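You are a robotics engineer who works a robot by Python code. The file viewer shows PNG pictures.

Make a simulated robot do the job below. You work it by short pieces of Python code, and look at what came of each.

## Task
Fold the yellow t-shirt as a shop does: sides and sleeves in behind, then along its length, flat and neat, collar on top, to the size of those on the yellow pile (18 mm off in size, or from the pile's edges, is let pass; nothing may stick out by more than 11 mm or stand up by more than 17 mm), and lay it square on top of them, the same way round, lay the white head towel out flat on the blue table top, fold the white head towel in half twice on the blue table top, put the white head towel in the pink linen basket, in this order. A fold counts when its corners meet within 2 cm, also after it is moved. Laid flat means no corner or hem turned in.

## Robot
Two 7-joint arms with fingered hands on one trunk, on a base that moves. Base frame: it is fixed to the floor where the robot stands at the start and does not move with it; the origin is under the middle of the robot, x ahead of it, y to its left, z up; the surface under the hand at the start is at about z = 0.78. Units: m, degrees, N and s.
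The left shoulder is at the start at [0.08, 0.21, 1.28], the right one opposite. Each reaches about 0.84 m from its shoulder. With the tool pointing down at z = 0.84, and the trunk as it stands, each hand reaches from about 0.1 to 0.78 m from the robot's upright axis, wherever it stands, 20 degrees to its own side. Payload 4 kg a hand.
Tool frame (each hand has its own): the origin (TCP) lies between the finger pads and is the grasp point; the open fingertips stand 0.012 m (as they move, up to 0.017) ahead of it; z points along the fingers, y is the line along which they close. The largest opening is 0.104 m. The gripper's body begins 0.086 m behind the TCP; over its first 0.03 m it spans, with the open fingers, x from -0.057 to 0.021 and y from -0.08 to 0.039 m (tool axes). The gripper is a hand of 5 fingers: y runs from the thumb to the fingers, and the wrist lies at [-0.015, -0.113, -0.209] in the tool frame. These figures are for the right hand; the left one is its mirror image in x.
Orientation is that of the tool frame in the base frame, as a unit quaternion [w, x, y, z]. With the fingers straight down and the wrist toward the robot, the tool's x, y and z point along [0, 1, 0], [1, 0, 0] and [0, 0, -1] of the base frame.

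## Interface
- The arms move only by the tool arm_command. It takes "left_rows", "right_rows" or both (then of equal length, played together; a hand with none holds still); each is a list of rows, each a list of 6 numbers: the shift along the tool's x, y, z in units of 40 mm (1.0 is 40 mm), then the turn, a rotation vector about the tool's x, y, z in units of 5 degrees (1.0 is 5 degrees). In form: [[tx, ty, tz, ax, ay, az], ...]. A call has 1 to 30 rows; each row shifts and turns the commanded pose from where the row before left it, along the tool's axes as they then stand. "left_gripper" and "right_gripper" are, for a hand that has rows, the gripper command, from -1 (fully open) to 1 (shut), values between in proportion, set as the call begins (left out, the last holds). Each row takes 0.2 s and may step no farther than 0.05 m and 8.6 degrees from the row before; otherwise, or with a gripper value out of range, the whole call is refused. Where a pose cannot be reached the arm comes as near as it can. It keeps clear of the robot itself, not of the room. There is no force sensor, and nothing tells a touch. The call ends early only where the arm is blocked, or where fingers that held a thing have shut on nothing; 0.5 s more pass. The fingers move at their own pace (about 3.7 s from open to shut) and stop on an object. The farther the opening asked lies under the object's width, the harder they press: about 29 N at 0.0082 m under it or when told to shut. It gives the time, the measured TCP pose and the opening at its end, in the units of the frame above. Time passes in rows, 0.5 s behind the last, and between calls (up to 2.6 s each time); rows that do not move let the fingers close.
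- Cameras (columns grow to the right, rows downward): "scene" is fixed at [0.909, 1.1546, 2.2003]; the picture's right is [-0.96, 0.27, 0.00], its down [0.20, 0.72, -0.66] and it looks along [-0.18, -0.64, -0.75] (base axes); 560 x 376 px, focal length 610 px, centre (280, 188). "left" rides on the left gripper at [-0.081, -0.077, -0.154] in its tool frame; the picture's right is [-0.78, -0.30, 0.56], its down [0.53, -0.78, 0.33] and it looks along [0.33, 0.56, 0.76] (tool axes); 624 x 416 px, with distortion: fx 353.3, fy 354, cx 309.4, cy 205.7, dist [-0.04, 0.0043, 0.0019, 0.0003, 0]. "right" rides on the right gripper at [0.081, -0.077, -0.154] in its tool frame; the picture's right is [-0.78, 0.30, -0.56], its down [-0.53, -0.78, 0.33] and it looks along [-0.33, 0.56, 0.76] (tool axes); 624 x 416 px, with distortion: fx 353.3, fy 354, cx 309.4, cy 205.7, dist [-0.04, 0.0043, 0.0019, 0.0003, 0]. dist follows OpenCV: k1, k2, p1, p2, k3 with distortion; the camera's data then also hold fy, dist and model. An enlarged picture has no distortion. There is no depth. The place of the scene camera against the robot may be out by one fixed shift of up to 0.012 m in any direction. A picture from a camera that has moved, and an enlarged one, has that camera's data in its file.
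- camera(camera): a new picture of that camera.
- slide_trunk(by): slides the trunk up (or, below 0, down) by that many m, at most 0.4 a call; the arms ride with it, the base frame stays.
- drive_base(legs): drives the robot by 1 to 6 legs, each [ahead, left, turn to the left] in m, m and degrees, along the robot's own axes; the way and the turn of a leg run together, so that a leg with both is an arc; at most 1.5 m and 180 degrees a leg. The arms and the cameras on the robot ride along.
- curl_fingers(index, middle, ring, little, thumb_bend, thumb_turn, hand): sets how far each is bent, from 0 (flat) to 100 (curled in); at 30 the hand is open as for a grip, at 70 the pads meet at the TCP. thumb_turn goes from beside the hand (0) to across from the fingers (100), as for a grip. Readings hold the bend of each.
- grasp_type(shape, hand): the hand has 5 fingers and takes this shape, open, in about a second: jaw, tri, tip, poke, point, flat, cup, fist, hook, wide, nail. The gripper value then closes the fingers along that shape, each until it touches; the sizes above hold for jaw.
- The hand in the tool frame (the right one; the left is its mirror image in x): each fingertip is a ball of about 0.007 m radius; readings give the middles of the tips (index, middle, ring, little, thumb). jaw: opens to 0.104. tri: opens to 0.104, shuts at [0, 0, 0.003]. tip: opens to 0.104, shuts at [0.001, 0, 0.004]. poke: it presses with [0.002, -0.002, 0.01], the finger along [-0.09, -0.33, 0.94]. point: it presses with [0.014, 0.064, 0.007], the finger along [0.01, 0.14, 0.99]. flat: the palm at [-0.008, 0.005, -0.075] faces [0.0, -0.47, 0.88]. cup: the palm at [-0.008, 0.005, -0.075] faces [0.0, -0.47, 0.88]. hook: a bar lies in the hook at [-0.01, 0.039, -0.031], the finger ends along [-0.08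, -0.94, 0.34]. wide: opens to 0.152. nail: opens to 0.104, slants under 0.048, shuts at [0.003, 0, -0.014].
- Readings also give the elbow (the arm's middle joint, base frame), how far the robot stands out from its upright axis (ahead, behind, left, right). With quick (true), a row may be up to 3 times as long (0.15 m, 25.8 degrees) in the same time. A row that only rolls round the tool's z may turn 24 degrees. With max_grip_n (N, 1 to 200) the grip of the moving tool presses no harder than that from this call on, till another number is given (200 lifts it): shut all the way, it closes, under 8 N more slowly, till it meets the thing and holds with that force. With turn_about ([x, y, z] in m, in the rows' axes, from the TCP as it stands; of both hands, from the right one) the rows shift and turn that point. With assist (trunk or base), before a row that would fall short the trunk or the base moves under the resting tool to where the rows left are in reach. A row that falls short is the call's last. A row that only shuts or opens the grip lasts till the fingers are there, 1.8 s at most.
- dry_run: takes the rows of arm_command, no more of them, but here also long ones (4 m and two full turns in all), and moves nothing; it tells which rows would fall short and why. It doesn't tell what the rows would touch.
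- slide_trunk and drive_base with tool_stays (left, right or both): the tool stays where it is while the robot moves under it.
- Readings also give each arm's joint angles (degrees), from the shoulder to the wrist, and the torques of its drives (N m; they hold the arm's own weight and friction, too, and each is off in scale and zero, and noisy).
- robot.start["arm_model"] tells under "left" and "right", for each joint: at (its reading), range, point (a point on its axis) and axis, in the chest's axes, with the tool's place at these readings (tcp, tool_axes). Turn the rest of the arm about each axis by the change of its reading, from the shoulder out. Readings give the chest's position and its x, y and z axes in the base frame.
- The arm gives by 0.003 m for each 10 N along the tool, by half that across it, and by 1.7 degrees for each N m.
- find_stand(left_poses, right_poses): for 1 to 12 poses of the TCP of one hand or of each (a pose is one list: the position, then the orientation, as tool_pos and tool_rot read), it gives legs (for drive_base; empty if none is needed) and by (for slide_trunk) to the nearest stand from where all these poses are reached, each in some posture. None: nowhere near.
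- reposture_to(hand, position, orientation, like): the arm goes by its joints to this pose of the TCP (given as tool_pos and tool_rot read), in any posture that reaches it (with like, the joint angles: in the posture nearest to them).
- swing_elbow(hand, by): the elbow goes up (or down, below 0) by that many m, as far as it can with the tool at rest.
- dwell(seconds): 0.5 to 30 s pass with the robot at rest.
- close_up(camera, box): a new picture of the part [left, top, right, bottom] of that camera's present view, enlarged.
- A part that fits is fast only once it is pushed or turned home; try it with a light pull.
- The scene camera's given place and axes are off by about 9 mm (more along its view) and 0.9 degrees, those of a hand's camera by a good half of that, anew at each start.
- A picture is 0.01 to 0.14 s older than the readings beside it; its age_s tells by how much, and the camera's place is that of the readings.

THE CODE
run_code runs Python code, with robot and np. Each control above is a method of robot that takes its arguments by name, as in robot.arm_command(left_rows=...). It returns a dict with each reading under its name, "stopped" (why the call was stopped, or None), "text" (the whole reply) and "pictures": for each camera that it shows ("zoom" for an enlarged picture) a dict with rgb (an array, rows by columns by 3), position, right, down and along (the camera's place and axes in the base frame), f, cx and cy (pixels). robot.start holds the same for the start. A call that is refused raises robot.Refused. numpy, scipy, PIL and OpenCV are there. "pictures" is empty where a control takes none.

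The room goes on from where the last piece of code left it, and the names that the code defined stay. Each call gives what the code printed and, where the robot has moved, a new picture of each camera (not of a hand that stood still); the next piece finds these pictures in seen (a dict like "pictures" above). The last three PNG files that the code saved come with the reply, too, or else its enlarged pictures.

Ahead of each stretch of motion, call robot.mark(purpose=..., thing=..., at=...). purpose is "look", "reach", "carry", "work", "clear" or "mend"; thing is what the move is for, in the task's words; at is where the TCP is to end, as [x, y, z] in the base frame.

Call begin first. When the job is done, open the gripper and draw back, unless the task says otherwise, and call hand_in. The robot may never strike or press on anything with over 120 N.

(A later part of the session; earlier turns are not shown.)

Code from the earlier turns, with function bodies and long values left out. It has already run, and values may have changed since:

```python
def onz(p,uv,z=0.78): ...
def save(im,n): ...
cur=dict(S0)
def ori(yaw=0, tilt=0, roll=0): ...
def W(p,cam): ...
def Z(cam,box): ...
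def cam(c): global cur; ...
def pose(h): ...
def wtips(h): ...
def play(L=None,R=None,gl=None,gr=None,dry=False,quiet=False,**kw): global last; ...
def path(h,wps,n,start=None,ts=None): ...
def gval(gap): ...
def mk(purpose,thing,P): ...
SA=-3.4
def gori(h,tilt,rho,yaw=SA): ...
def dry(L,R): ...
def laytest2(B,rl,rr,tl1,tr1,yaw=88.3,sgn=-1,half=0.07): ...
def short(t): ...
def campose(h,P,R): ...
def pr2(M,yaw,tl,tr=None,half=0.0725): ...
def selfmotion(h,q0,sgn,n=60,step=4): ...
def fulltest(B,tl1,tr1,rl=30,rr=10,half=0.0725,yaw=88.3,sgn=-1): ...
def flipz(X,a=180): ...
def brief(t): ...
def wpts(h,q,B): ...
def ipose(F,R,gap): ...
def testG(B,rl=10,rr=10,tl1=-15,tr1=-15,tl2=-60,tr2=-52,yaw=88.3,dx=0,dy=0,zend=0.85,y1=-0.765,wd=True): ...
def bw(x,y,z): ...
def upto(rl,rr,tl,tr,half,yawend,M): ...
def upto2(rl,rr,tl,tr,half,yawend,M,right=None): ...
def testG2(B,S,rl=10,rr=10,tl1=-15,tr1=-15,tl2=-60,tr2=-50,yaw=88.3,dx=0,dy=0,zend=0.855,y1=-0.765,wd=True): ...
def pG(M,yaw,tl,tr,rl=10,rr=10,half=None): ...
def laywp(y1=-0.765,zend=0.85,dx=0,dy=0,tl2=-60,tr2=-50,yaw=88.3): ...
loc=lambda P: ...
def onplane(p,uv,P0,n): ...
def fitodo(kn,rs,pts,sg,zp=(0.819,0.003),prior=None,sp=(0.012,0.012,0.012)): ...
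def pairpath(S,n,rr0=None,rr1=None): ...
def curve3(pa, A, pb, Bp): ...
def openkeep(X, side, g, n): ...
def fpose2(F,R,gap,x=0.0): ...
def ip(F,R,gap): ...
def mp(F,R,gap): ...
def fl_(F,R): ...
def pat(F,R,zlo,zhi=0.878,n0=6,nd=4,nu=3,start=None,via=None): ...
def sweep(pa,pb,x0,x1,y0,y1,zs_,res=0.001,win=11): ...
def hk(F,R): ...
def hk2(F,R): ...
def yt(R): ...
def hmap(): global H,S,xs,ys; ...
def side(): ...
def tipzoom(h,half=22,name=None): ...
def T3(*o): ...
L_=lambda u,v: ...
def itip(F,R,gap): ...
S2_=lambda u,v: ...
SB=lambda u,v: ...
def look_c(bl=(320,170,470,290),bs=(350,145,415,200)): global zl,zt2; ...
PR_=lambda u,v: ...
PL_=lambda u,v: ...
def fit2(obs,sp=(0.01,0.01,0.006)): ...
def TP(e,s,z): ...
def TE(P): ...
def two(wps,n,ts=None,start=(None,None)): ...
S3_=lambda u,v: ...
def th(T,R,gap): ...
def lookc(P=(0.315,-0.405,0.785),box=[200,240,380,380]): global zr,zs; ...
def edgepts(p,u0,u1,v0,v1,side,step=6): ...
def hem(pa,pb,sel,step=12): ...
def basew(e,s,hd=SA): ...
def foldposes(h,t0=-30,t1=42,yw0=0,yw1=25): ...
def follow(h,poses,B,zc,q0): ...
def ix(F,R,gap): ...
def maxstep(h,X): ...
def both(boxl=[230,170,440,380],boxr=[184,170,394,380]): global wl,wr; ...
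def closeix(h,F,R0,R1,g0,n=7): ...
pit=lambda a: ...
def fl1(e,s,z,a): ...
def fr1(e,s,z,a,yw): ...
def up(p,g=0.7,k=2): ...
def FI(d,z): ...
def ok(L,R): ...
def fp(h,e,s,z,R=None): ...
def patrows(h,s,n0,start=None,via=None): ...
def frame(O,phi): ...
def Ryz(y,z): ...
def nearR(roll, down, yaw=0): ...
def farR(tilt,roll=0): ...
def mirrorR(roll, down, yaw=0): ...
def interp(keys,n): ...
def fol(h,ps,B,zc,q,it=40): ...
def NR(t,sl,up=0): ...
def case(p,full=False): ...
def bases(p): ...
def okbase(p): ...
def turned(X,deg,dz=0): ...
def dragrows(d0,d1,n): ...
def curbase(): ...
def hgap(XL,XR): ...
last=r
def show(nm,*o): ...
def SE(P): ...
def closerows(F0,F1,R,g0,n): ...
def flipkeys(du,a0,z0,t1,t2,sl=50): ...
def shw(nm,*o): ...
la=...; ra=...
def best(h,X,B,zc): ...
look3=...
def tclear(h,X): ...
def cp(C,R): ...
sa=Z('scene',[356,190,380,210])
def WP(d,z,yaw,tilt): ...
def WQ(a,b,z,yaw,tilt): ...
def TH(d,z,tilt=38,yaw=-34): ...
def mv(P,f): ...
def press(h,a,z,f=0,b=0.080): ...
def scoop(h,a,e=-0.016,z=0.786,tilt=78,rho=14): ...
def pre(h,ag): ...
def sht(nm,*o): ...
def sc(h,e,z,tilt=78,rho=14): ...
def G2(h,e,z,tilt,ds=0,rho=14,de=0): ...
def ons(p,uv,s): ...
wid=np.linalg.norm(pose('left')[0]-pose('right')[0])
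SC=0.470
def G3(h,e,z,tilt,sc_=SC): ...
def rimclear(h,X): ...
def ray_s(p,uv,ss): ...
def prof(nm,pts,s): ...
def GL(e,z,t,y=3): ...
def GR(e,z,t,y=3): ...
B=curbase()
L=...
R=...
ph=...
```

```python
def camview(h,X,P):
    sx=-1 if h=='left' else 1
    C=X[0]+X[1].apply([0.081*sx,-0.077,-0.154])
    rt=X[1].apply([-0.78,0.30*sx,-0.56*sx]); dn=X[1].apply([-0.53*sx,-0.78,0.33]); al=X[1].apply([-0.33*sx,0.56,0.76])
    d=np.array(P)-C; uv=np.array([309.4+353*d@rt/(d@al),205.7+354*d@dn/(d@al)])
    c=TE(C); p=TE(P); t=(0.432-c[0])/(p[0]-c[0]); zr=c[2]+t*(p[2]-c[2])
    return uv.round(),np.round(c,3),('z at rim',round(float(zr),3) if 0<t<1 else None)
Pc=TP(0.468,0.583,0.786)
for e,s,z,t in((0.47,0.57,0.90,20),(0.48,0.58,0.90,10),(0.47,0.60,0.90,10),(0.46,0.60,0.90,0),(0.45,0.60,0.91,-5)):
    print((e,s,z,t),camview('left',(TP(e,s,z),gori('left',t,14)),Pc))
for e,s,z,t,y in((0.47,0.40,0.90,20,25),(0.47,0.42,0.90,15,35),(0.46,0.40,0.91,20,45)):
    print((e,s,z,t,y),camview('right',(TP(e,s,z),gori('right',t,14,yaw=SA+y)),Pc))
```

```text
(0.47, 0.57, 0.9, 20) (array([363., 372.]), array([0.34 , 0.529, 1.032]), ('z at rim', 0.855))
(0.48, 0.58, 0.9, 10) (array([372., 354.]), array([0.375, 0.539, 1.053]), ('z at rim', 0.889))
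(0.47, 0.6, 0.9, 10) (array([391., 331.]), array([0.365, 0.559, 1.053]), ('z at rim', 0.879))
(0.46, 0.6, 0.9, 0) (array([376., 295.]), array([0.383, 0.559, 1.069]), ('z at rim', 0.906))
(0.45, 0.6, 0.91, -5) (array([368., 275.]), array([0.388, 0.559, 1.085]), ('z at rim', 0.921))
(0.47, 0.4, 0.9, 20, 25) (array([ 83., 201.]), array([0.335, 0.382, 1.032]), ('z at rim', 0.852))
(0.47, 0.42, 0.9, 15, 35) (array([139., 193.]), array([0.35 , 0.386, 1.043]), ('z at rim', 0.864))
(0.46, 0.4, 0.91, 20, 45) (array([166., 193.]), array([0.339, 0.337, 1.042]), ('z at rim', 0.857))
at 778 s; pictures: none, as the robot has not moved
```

```python
G=0.028
def rel(h,hov):
    X0=pose(h); up_=X0[1].apply([0,0,-1]); up_=TP(-0.70,0,0.714)-TP(0,0,0)
    X=[X0,(X0[0]+up_*0.002,X0[1]),(X0[0]+up_*0.007,X0[1]),(X0[0]+up_*0.015,X0[1]),(X0[0]+up_*0.025,X0[1]),(X0[0]+up_*0.036,X0[1]),(X0[0]+up_*0.047,X0[1])]
    return X+path(h,[hov],7,start=X[-1])
L=rel('left',(TP(0.468,0.592,0.905),gori('left',13,14))); R=rel('right',(TP(0.47,0.38,0.905),gori('right',20,14,yaw=SA+24)))
print([rimclear('left',X)[0] for X in L],[rimclear('right',X)[0] for X in R],min(hgap(a,b) for a,b in zip(L,R)))
if min(hgap(a,b) for a,b in zip(L,R))>0.015 and ok(L,R):
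    mk('clear','white head towel',L[-1][0])
    r=play(L,R,gl=gval(G),gr=gval(G))
    cam('left');cam('right');cam('scene')
    look3(TP(0.47,0.583,0.79),hl=45,hr=35)
    pk=Z('scene',[140,225,335,355]); save(up(pk,0.7),'c.png')
```

```text
[0.018, 0.019, 0.02, 0.023, 0.028, 0.036, 0.039, 0.041, 0.045, 0.05, 0.055, 0.059, 0.061, 0.062] [0.016, 0.018, 0.021, 0.024, 0.028, 0.033, 0.041, 0.042, 0.045, 0.049, 0.054, 0.059, 0.061, 0.062] 0.029143031740360648
t 782.0 stopped None base [0.1252, 0.1578, -0.9] chest z 1.2795
left [0.7384 0.3932 0.9051] err mm [-0.4  0.   0.1] deg 0.1 gap 0.0306 q [11, 22, 8, 80, 29, -60, -24] elb [0.3  0.38 1.  ]
right [0.7279 0.1805 0.9047] err mm [-0.4 -0.9 -0.3] deg 0.3 gap 0.0311 q [0, 25, -26, 75, 23, -39, 1] elb [ 0.31 -0.06  1.  ]
at 782 s; pictures: scene, right, left, a.png, b.png, c.png
```

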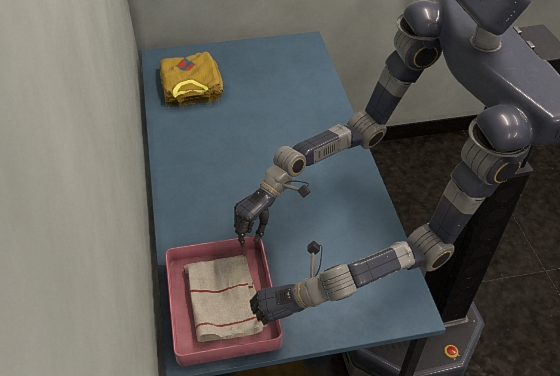

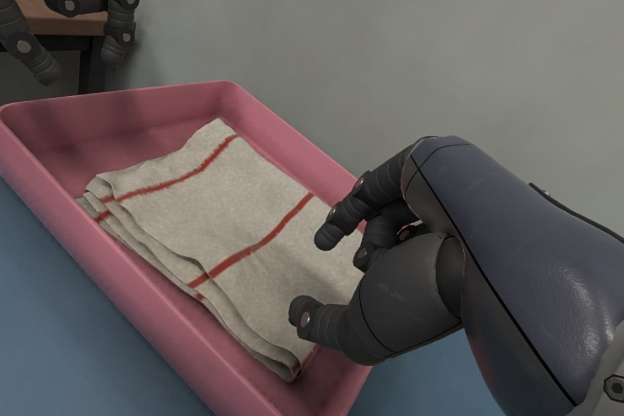

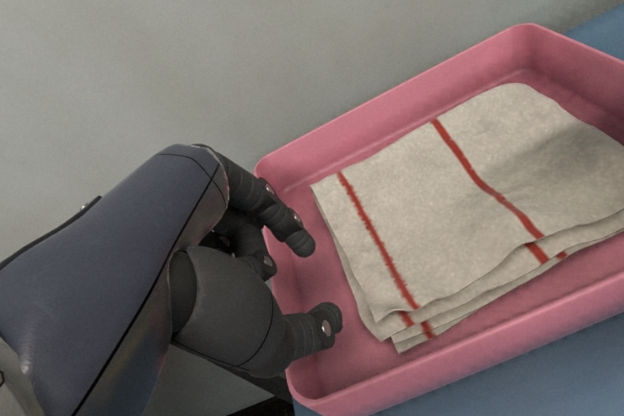

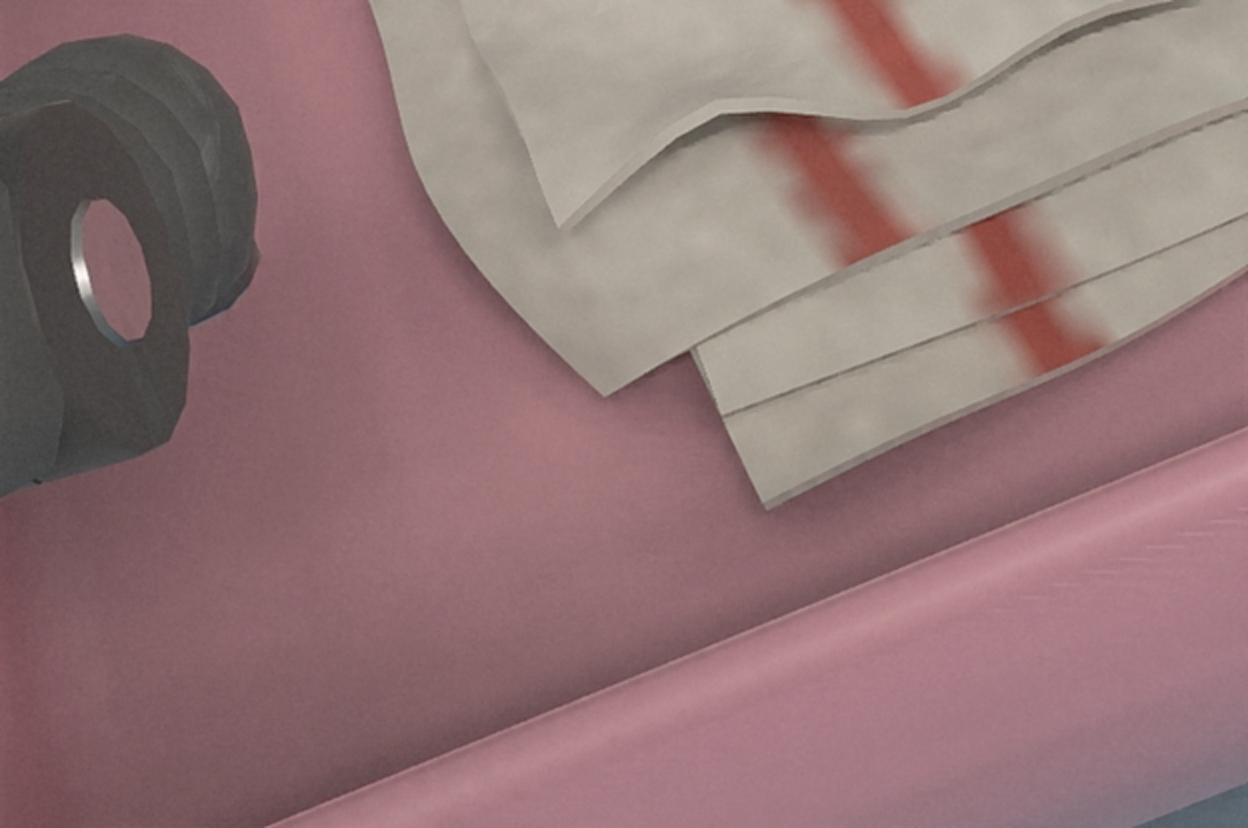

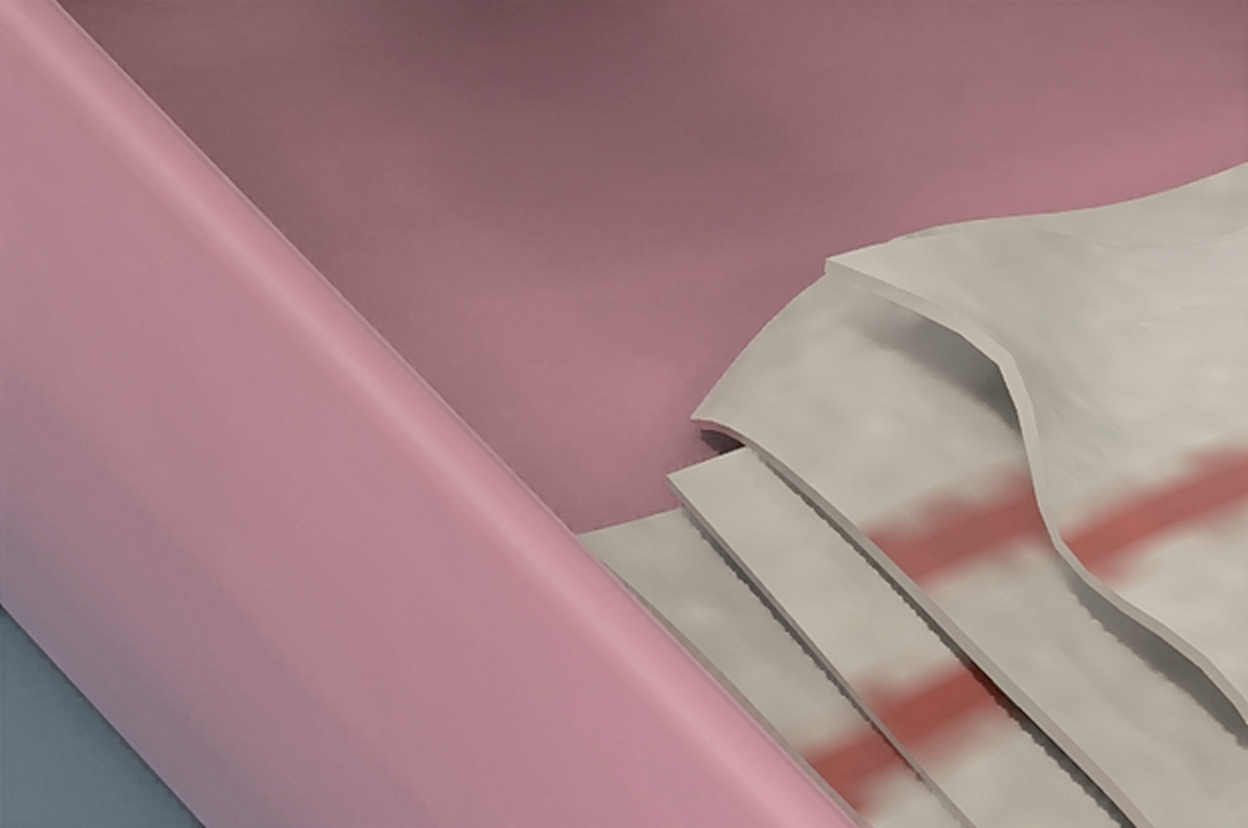

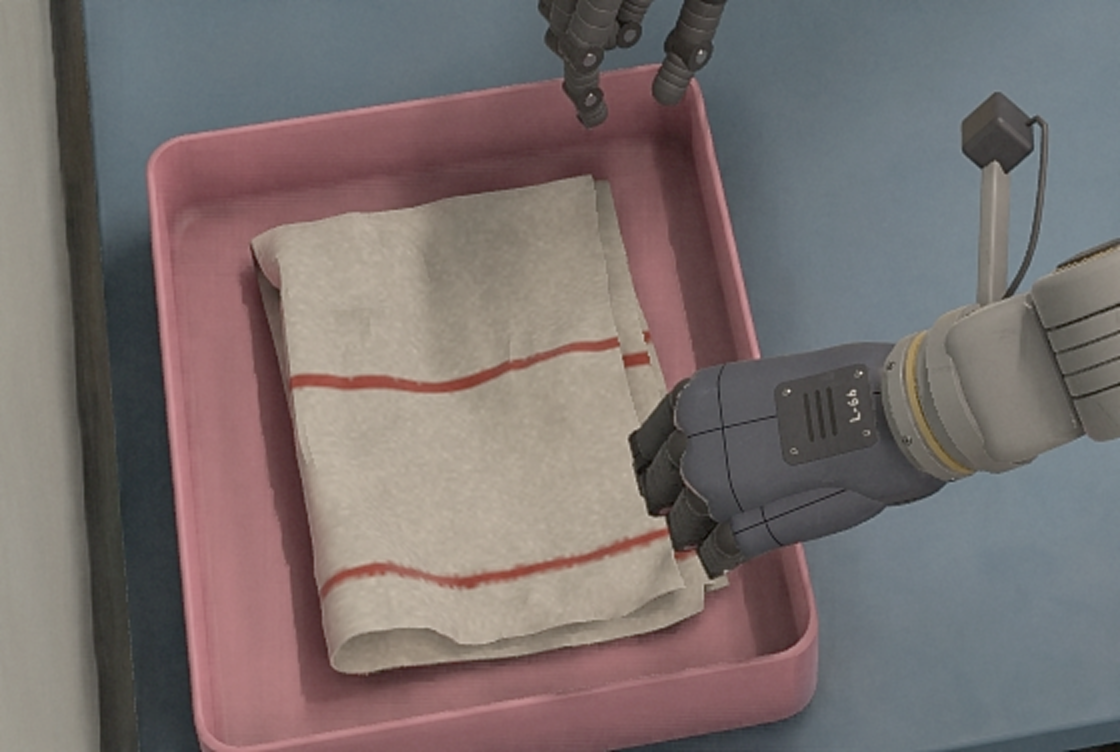

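```python
save(up(sa,0.65),'c.png')
a=sht('RO',(la,(561,227)),(ra,(827,264)))
b=sht('RI',(la,(605,396)),(ra,(693,419)))
c=sht('LT',(la,(722,416)),(ra,(668,478)))
d=onz(la,np.array((767,507))/2,c[2]-0.002); print('LB',np.round(TE(d),4))
P4=np.array([a,b,c,d]); print((np.linalg.norm(P4[:,None]-P4[None],axis=2)*1000).round(1)); print((np.linalg.norm(P4[:,None,:2]-P4[None,:,:2],axis=2)*1000).round(1))
sht('RO side1',(la,(715,107)),(ra,(1005,362)))
sht('RO stripe',(la,(935,103)),(ra,(1072,568)))
sht('RI stripe',(la,(885,253)),(ra,(900,572)))
sht('LT stripe',(la,(1035,304)),(ra,(875,730)))
```

```text
RO [0.481  0.5807 0.8036] [0.6 0.6]
RI [0.474  0.5844 0.7873] [0.7 0.7]
LT [0.4665 0.5754 0.7923] [0.7 0.7]
LB [0.4585 0.5751 0.7903]
[[ 0.  18.2 19.1 26.8]
 [18.2  0.  12.8 18.3]
 [19.1 12.8  0.   8.3]
 [26.8 18.3  8.3  0. ]]
[[ 0.   8.  15.4 23.2]
 [ 8.   0.  11.7 18.1]
 [15.4 11.7  0.   8. ]
 [23.2 18.1  8.   0. ]]
RO side1 [0.4844 0.5649 0.8055] [0.6 0.6]
RO stripe [0.4793 0.5486 0.8007] [0.5 0.5]
RI stripe [0.4723 0.5576 0.7954] [0.8 0.8]
LT stripe [0.4654 0.5487 0.7907] [0.5 0.5]
at 782 s; pictures: c.png
```

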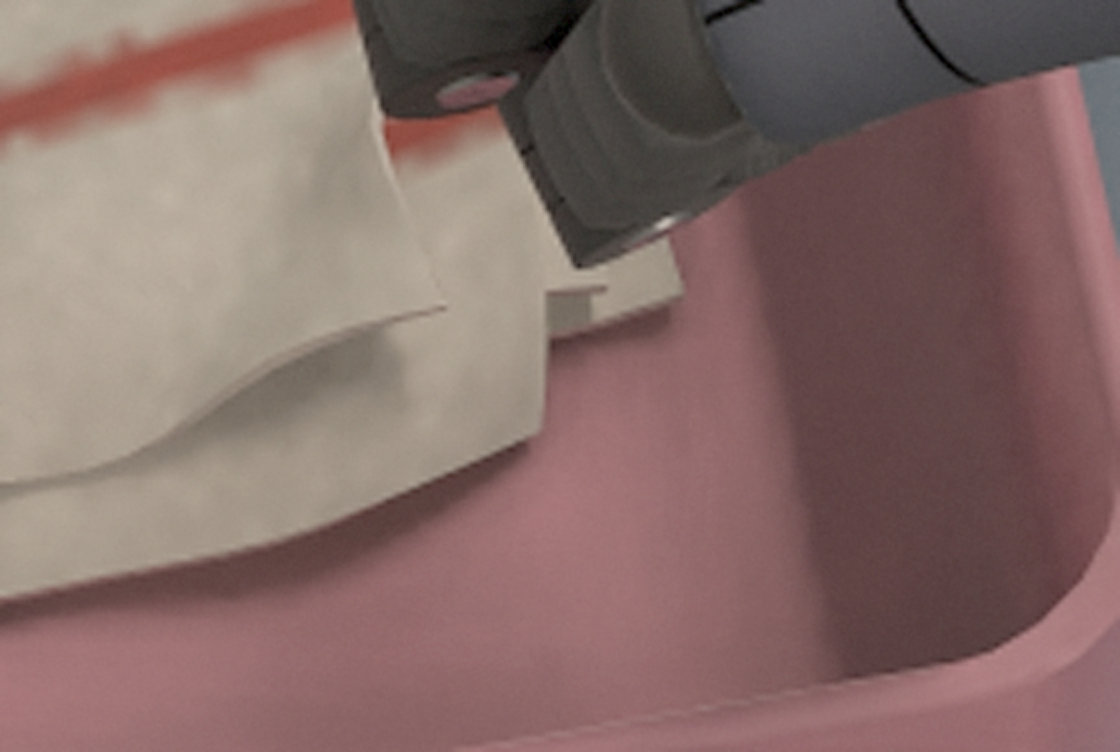

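```python
a=sht('RO',(la,(561,227)),(ra,(827,264)),(sa,(445,308)))
b=sht('RI',(la,(605,396)),(ra,(693,419)),(sa,(540,432)))
c=sht('LT',(la,(722,416)),(ra,(668,478)),(sa,(607,287)))
d=sht('LB',(la,(767,507)),(sa,(683,294)))
P4=np.array([a,b,c,d]); print((np.linalg.norm(P4[:,None]-P4[None],axis=2)*1000).round(1)); print((np.linalg.norm(P4[:,None,:2]-P4[None,:,:2],axis=2)*1000).round(1))
lw=Z('left',[300,40,624,380]); save(up(lw,0.6),'a.png')
rw=Z('right',[50,90,380,400]); save(up(rw,0.6),'b.png')
ph=Z('scene',[190,307,277,357]); save(up(ph,0.6),'c.png')
```

```text
RO [0.4807 0.5806 0.8039] [0.5 0.7 0.2]
RI [0.4737 0.5843 0.7875] [0.6 0.9 0.3]
LT [0.4662 0.5752 0.7927] [0.7 0.8 0.1]
LB [0.4593 0.5751 0.7888] [0.3 0.3]
[[ 0.  18.2 19.1 26.8]
 [18.2  0.  12.9 17.2]
 [19.1 12.9  0.   7.9]
 [26.8 17.2  7.9  0. ]]
[[ 0.   7.9 15.5 22.1]
 [ 7.9  0.  11.8 17.1]
 [15.5 11.8  0.   6.9]
 [22.1 17.1  6.9  0. ]]
at 782 s; pictures: a.png, b.png, c.png
```

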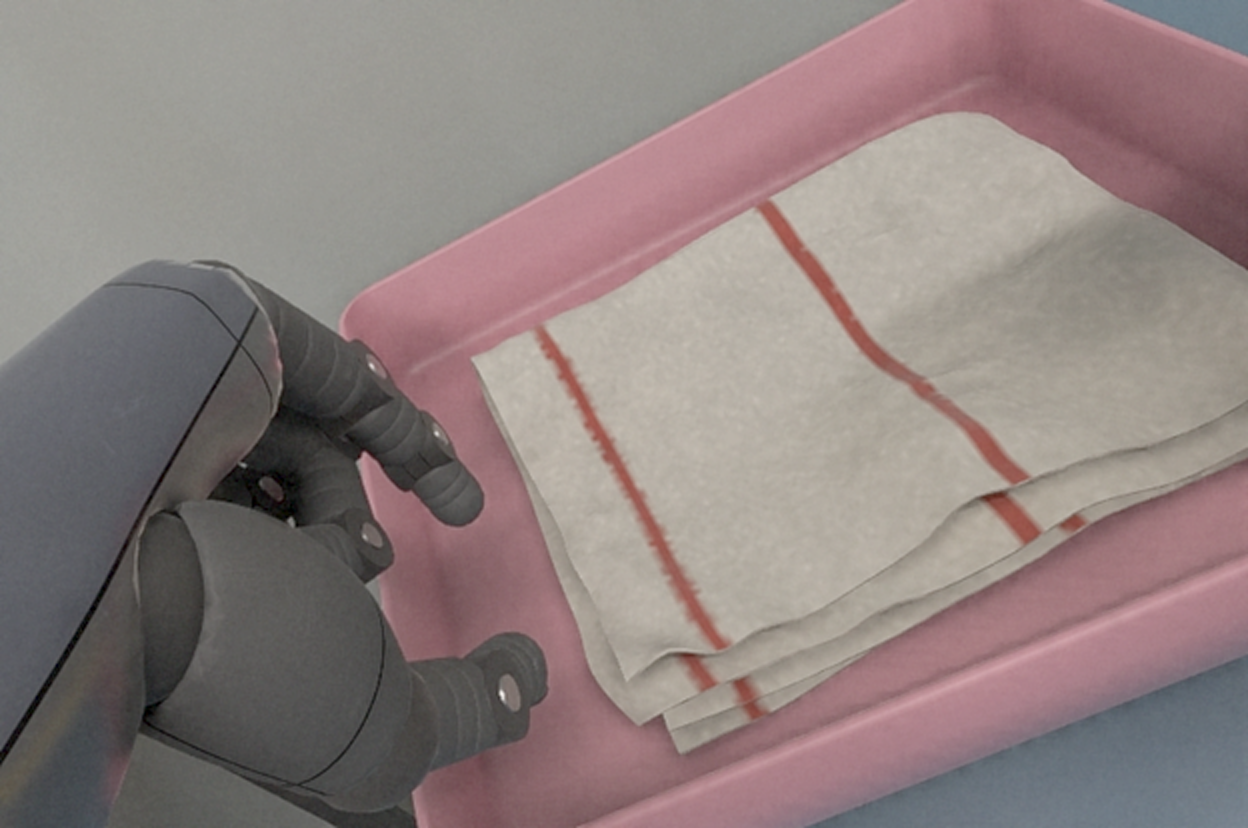

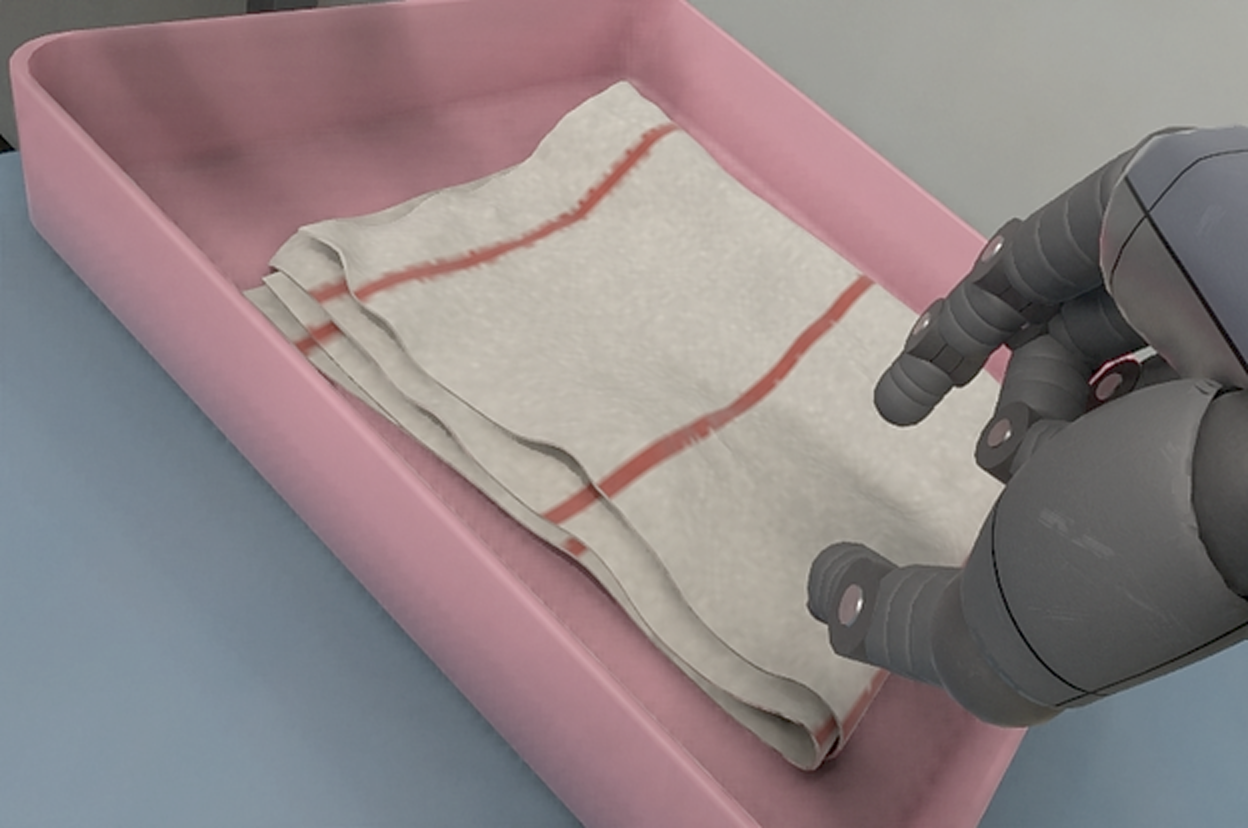

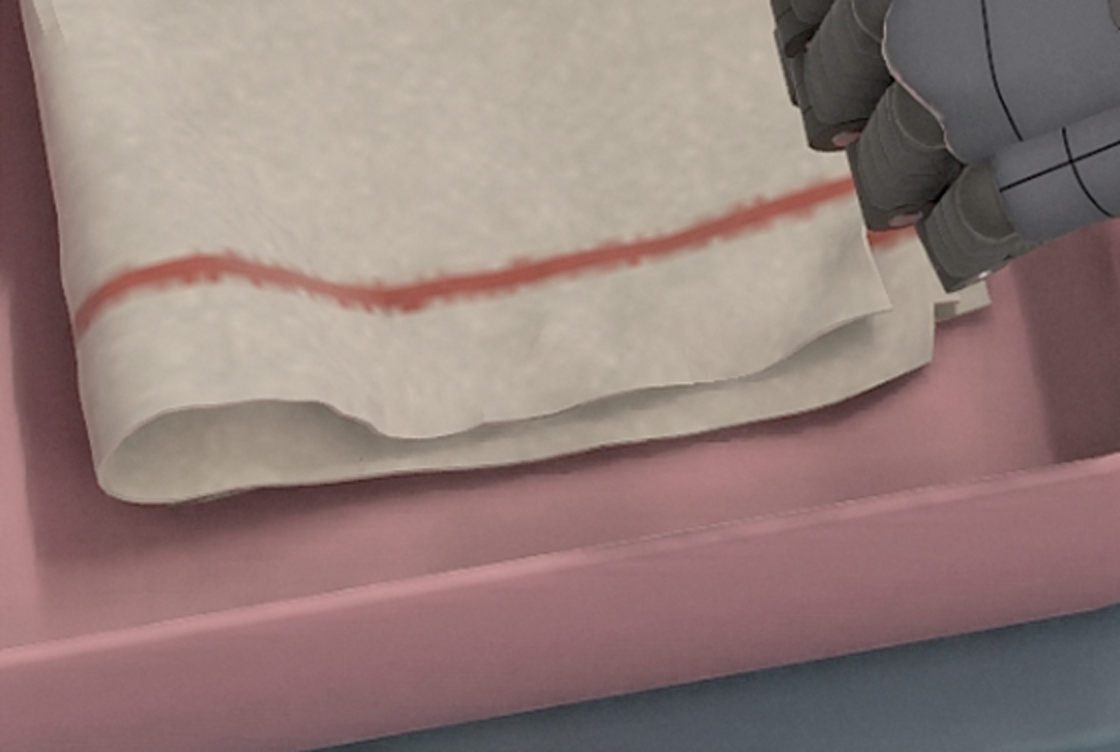

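```python
GI=0.030
RI_=ori(SA-12,-20,-6)
def IX(e,s,z,R_=None): return ix(TP(e,s,z),RI_ if R_ is None else R_,GI)
X=IX(0.527,0.548,0.797); X2=IX(0.512,0.548,0.797)
print(rimclear('left',X),rimclear('left',X2),hgap(X,pose('right')),hgap(X2,pose('right')))
print('thumb',np.round(TE(X[0]+X[1].apply([0,-0.023,0.003])),4))
L=path('left',[IX(0.515,0.56,0.85,ori(SA-8,-8,-9)),IX(0.528,0.548,0.812),IX(0.528,0.548,0.7995)],11)
ms,qs=fol('left',L+[X2],curbase(),1.28,last['left_joint angles']); print([round(float(m[0])) for m in ms])
print(camview('left',X,TP(0.47,0.58,0.795)),camview('left',X,TP(0.47,0.55,0.795)))
print(ok(L,None))
```

```text
(0.033, 9) (0.033, 9) 0.08053883974961595 0.08268714226575369
thumb [0.4855 0.5569 0.8133]
[55, 53, 52, 50, 49, 48, 42, 33, 23, 14, 11, 22]
(array([323., 354.]), array([0.478, 0.493, 0.986]), ('z at rim', None)) (array([364., 321.]), array([0.478, 0.493, 0.986]), ('z at rim', None))
True
at 782 s; pictures: scene
```

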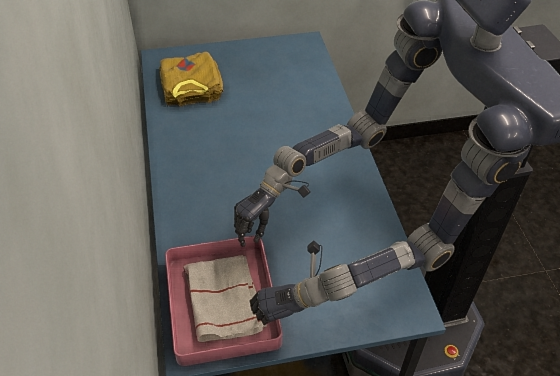

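```python
RI_=ori(SA-6,-16,-6)
SI=0.546
L=path('left',[IX(0.512,0.56,0.85,ori(SA-4,-6,-9)),IX(0.524,SI,0.812),IX(0.524,SI,0.7995)],11)
L+=[IX(0.523,SI,0.7978),IX(0.521,SI,0.7970),IX(0.519,SI,0.7964)]
ms,qs=fol('left',L,curbase(),1.28,last['left_joint angles']); print([round(float(m[0])) for m in ms])
if ok(L,None):
    mk('mend','white head towel',L[-1][0])
    r=play(L,None)
    print(np.round(TE(wtips('left')[0]),4),np.round(TE(wtips('left')[4]),4))
    cam('left');cam('right');cam('scene')
    look3(TP(0.48,0.565,0.795),hl=60,hr=35)
```

```text
[55, 54, 53, 51, 50, 49, 49, 42, 35, 30, 27, 28, 28, 29]
t 785.8 stopped None base [0.1252, 0.1578, -0.9] chest z 1.2795
left [0.7666 0.3483 0.8063] err mm [-0.2  0.3  0.1] deg 0.1 gap 0.0306 q [4, 47, 1, 36, 10, -63, -14] elb [0.41 0.38 1.06]
[0.5175 0.5463 0.7967] [0.4771 0.5506 0.8092]
at 786 s; pictures: scene, left, a.png, b.png, c.png
```

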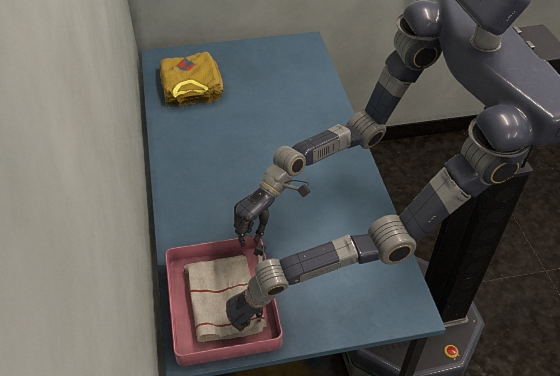

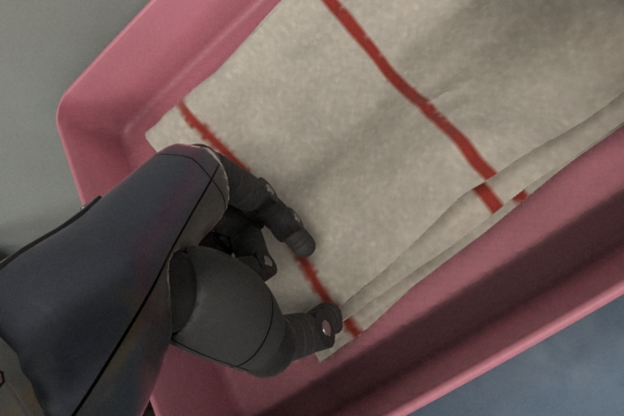

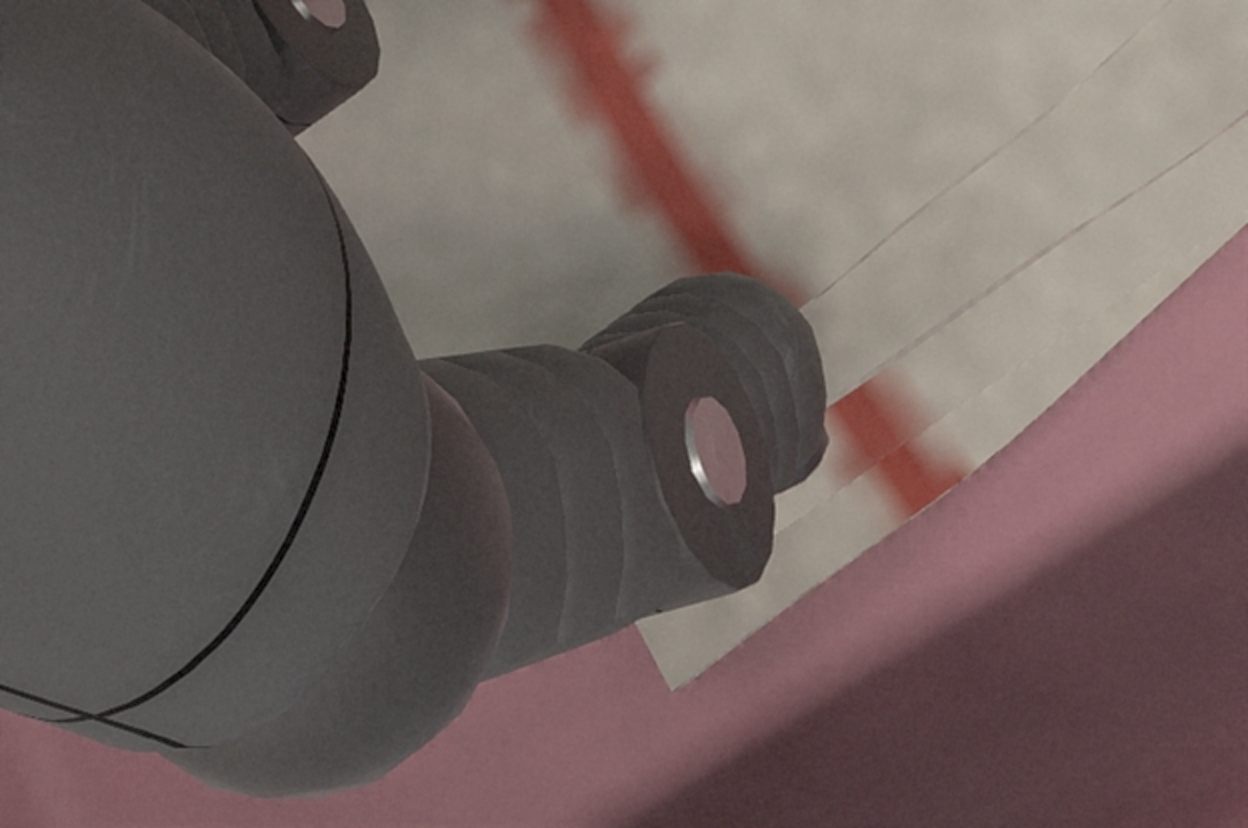

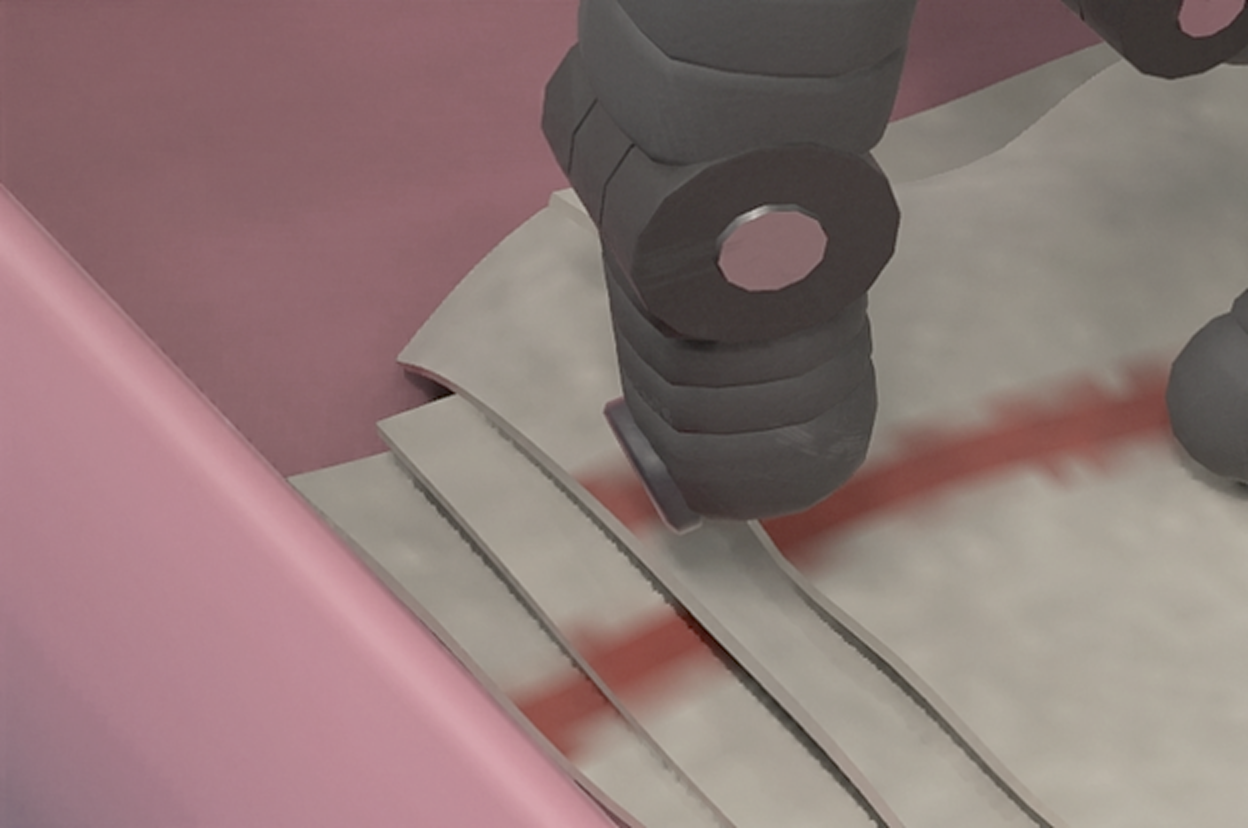

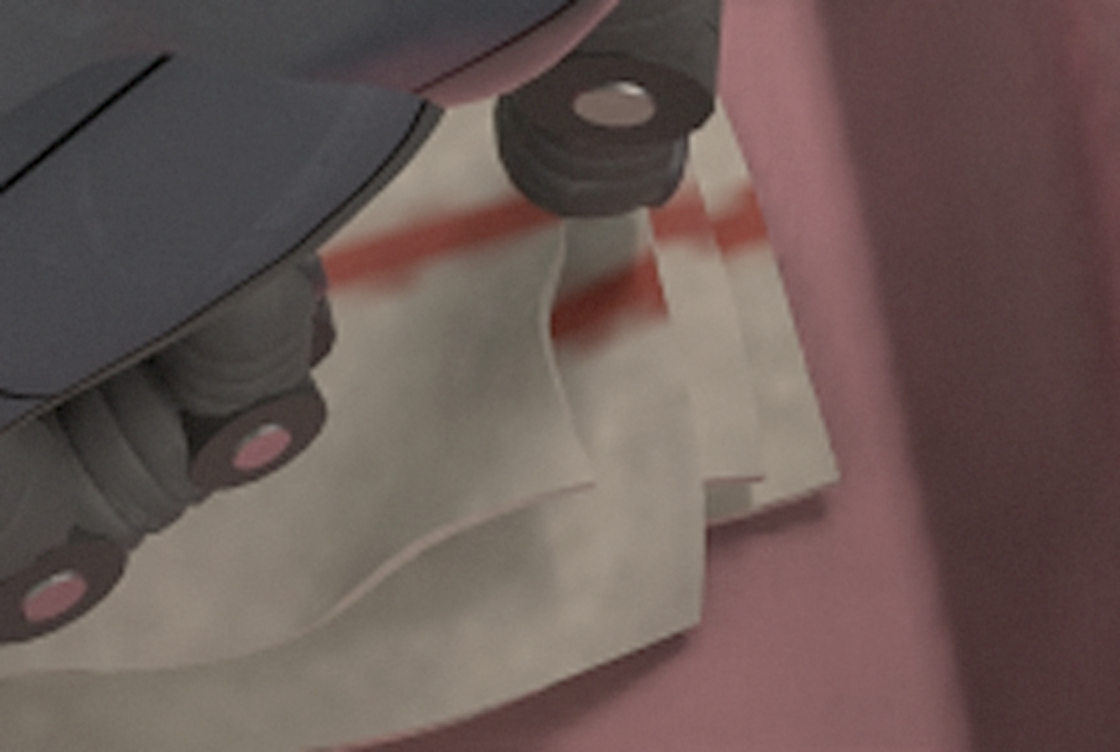

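```python
sht('RO',(ra,(552,197)),(sa,(595,484)))
sht('RI',(ra,(399,361)),(sa,(698,623)))
sht('LT',(ra,(378,425)),(sa,(762,478)))
sht('LB',(la,(674,690)),(sa,(838,480)))
ri=Z('right',[125,155,185,195]); save(up(ri,0.6),'a.png')
```

```text
RO [0.4813 0.5801 0.805 ] [0.4 0.4]
RI [0.4737 0.5846 0.7874] [0.4 0.4]
LT [0.4664 0.5751 0.7922] [0.3 0.3]
LB [0.4599 0.5752 0.7896] [0.3 0.3]
at 786 s; pictures: a.png
```

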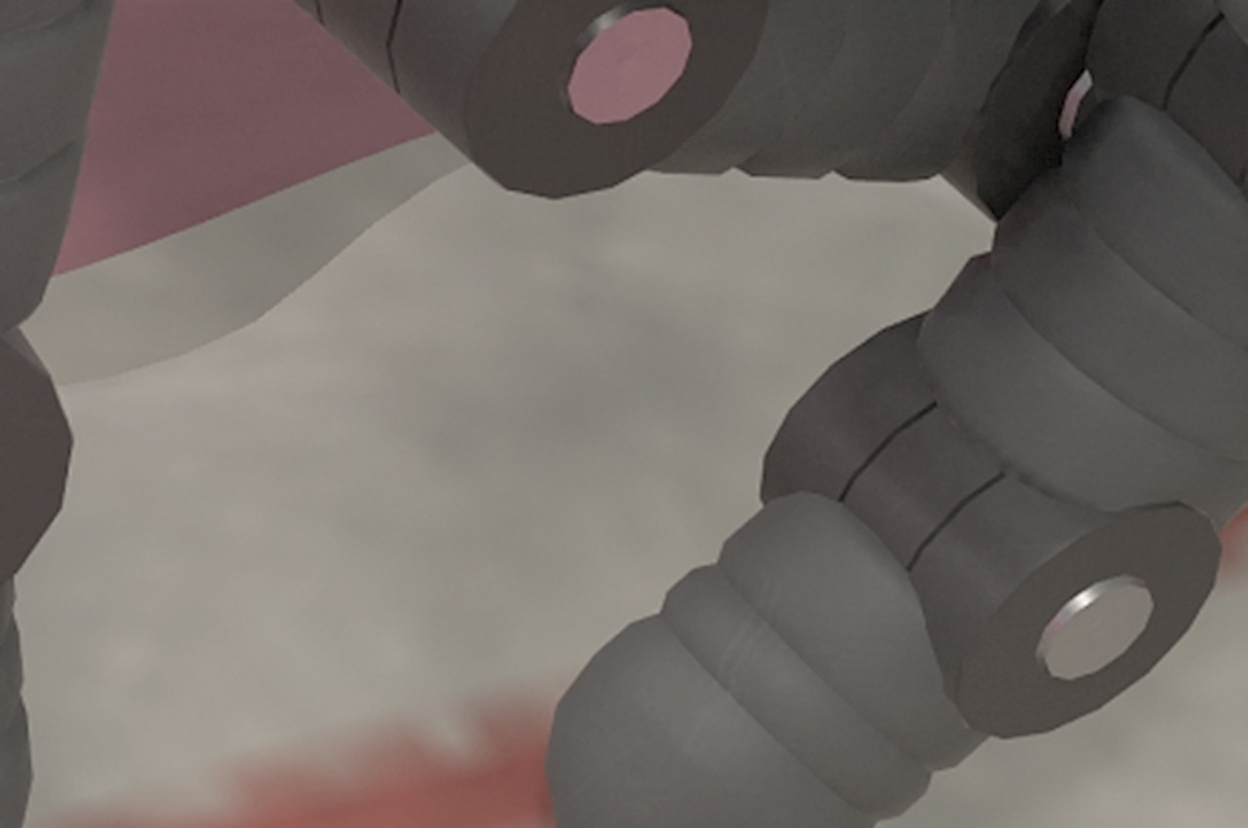

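```python
L=[IX(0.5187,SI,0.7955),IX(0.5175,SI,0.7952),IX(0.516,SI,0.7952)]
r=play(L,None)
print(np.round(TE(wtips('left')[0]),4),np.round(TE(wtips('left')[4]),4))
cam('left');cam('right');cam('scene')
look3(TP(0.48,0.565,0.795),hl=60,hr=35)
ri=Z('right',[135,175,195,215]); save(up(ri,0.6),'a.png')
```

```text
t 786.8 stopped None base [0.1252, 0.1578, -0.9] chest z 1.2795
left [0.7639 0.3478 0.8052] err mm [ 0.1 -0.3  0.2] deg 0.1 gap 0.0306 q [4, 46, 1, 37, 10, -63, -14] elb [0.41 0.38 1.06]
[0.5148 0.5457 0.7956] [0.4744 0.5499 0.8081]
at 787 s; pictures: scene, b.png, c.png, a.png
```

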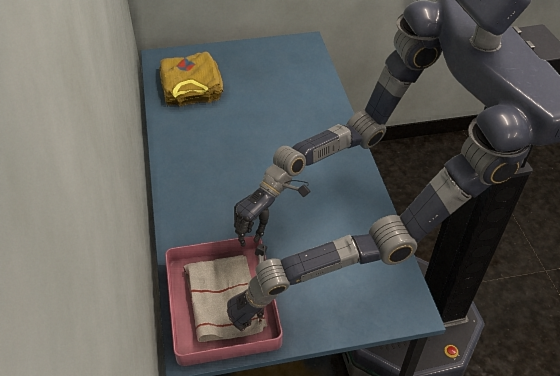

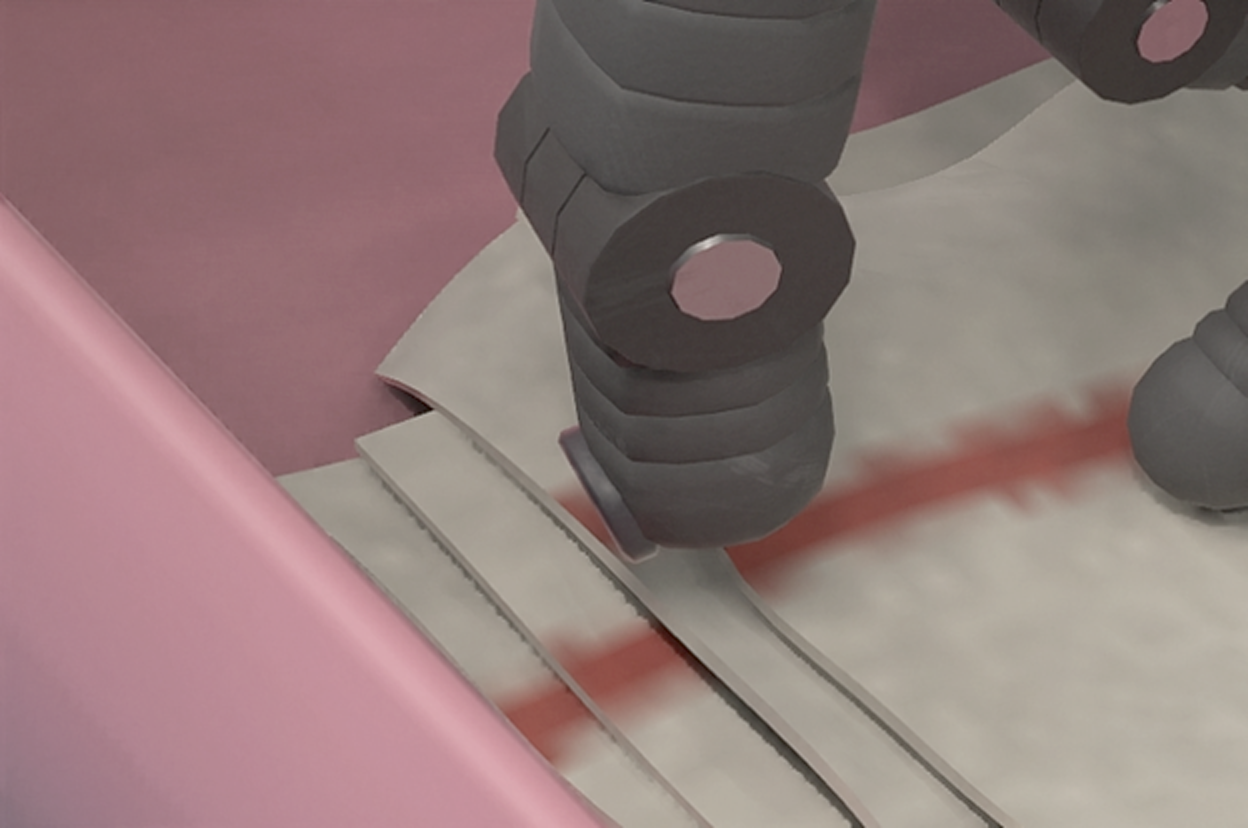

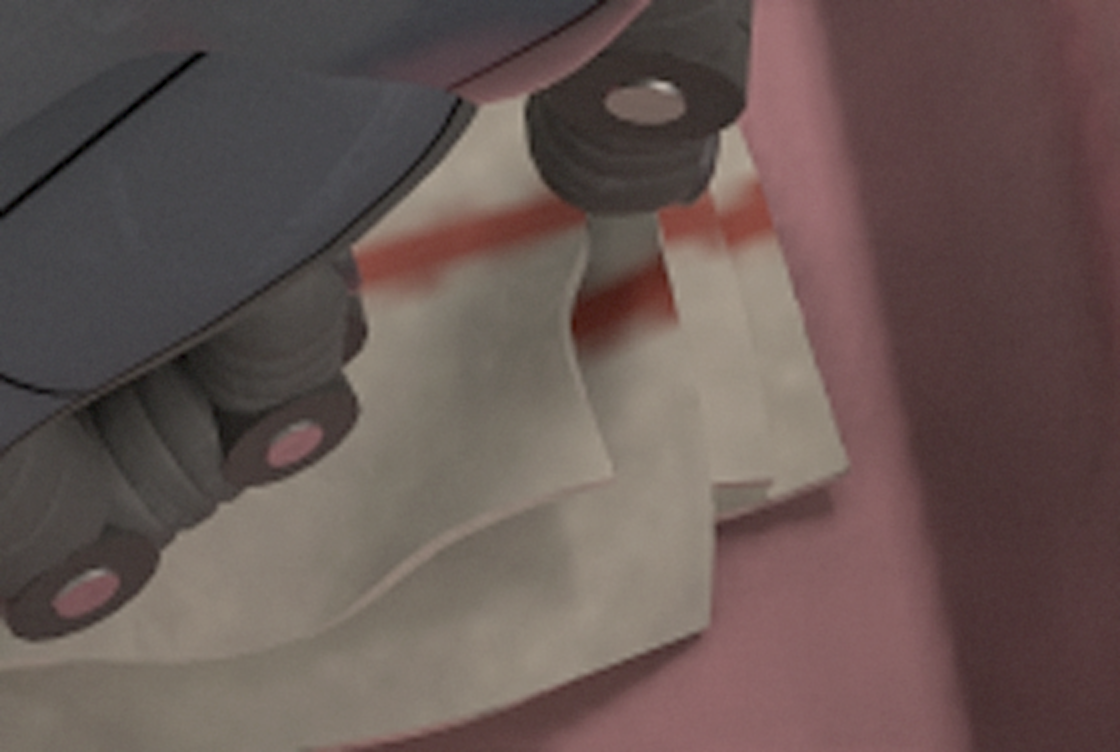

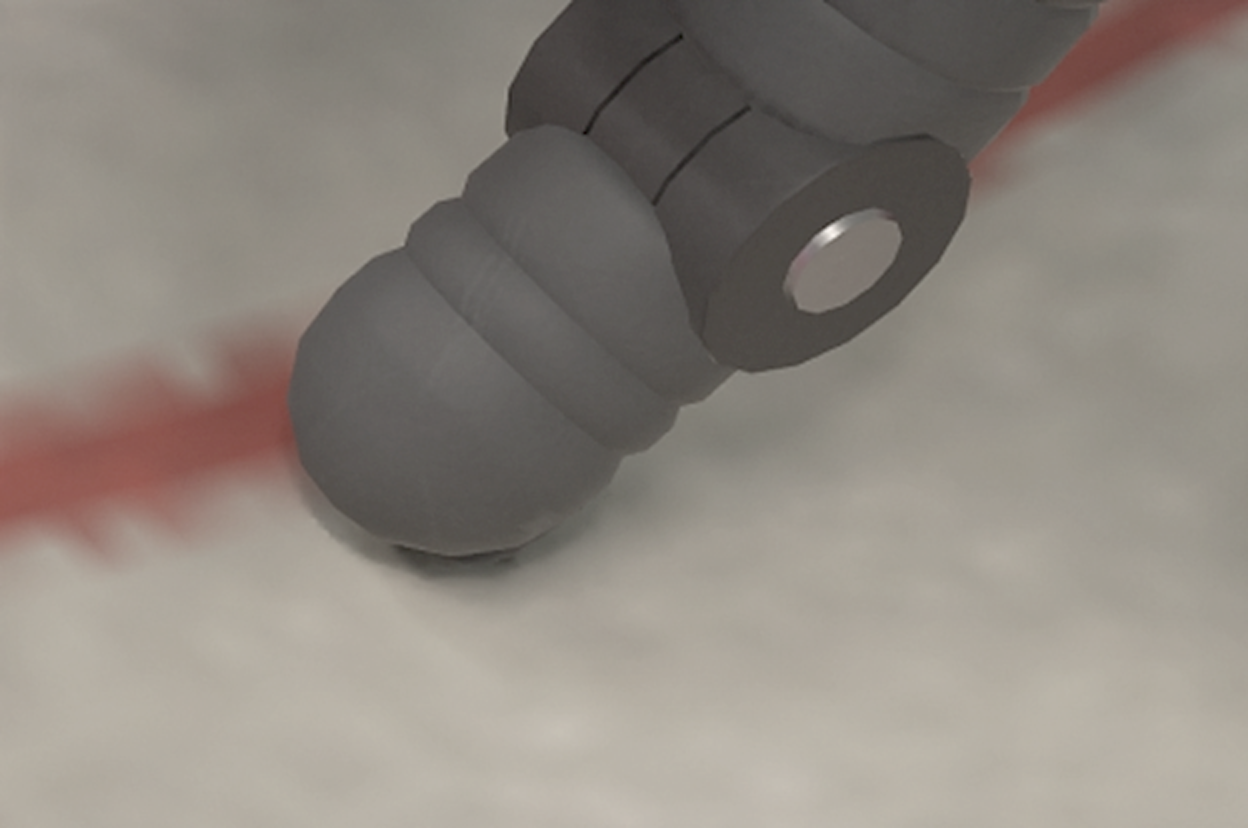

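```python
L=[IX(0.5155,SI,0.7956),IX(0.5135,SI,0.7956),IX(0.5115,SI,0.7956)]
r=play(L,None)
print(np.round(TE(wtips('left')[0]),4),np.round(TE(wtips('left')[4]),4))
cam('left');cam('right');cam('scene')
look3(TP(0.48,0.565,0.795),hl=60,hr=35)
import os; os.remove('a.png')
```

```text
t 787.7 stopped None base [0.1252, 0.1578, -0.9] chest z 1.2795
left [0.7591 0.3484 0.8057] err mm [-0.2 -0.   0.3] deg 0.1 gap 0.0306 q [4, 45, 1, 39, 10, -64, -14] elb [0.41 0.38 1.05]
[0.51   0.546  0.7961] [0.4696 0.5502 0.8086]
at 788 s; pictures: scene, left, b.png, c.png
```

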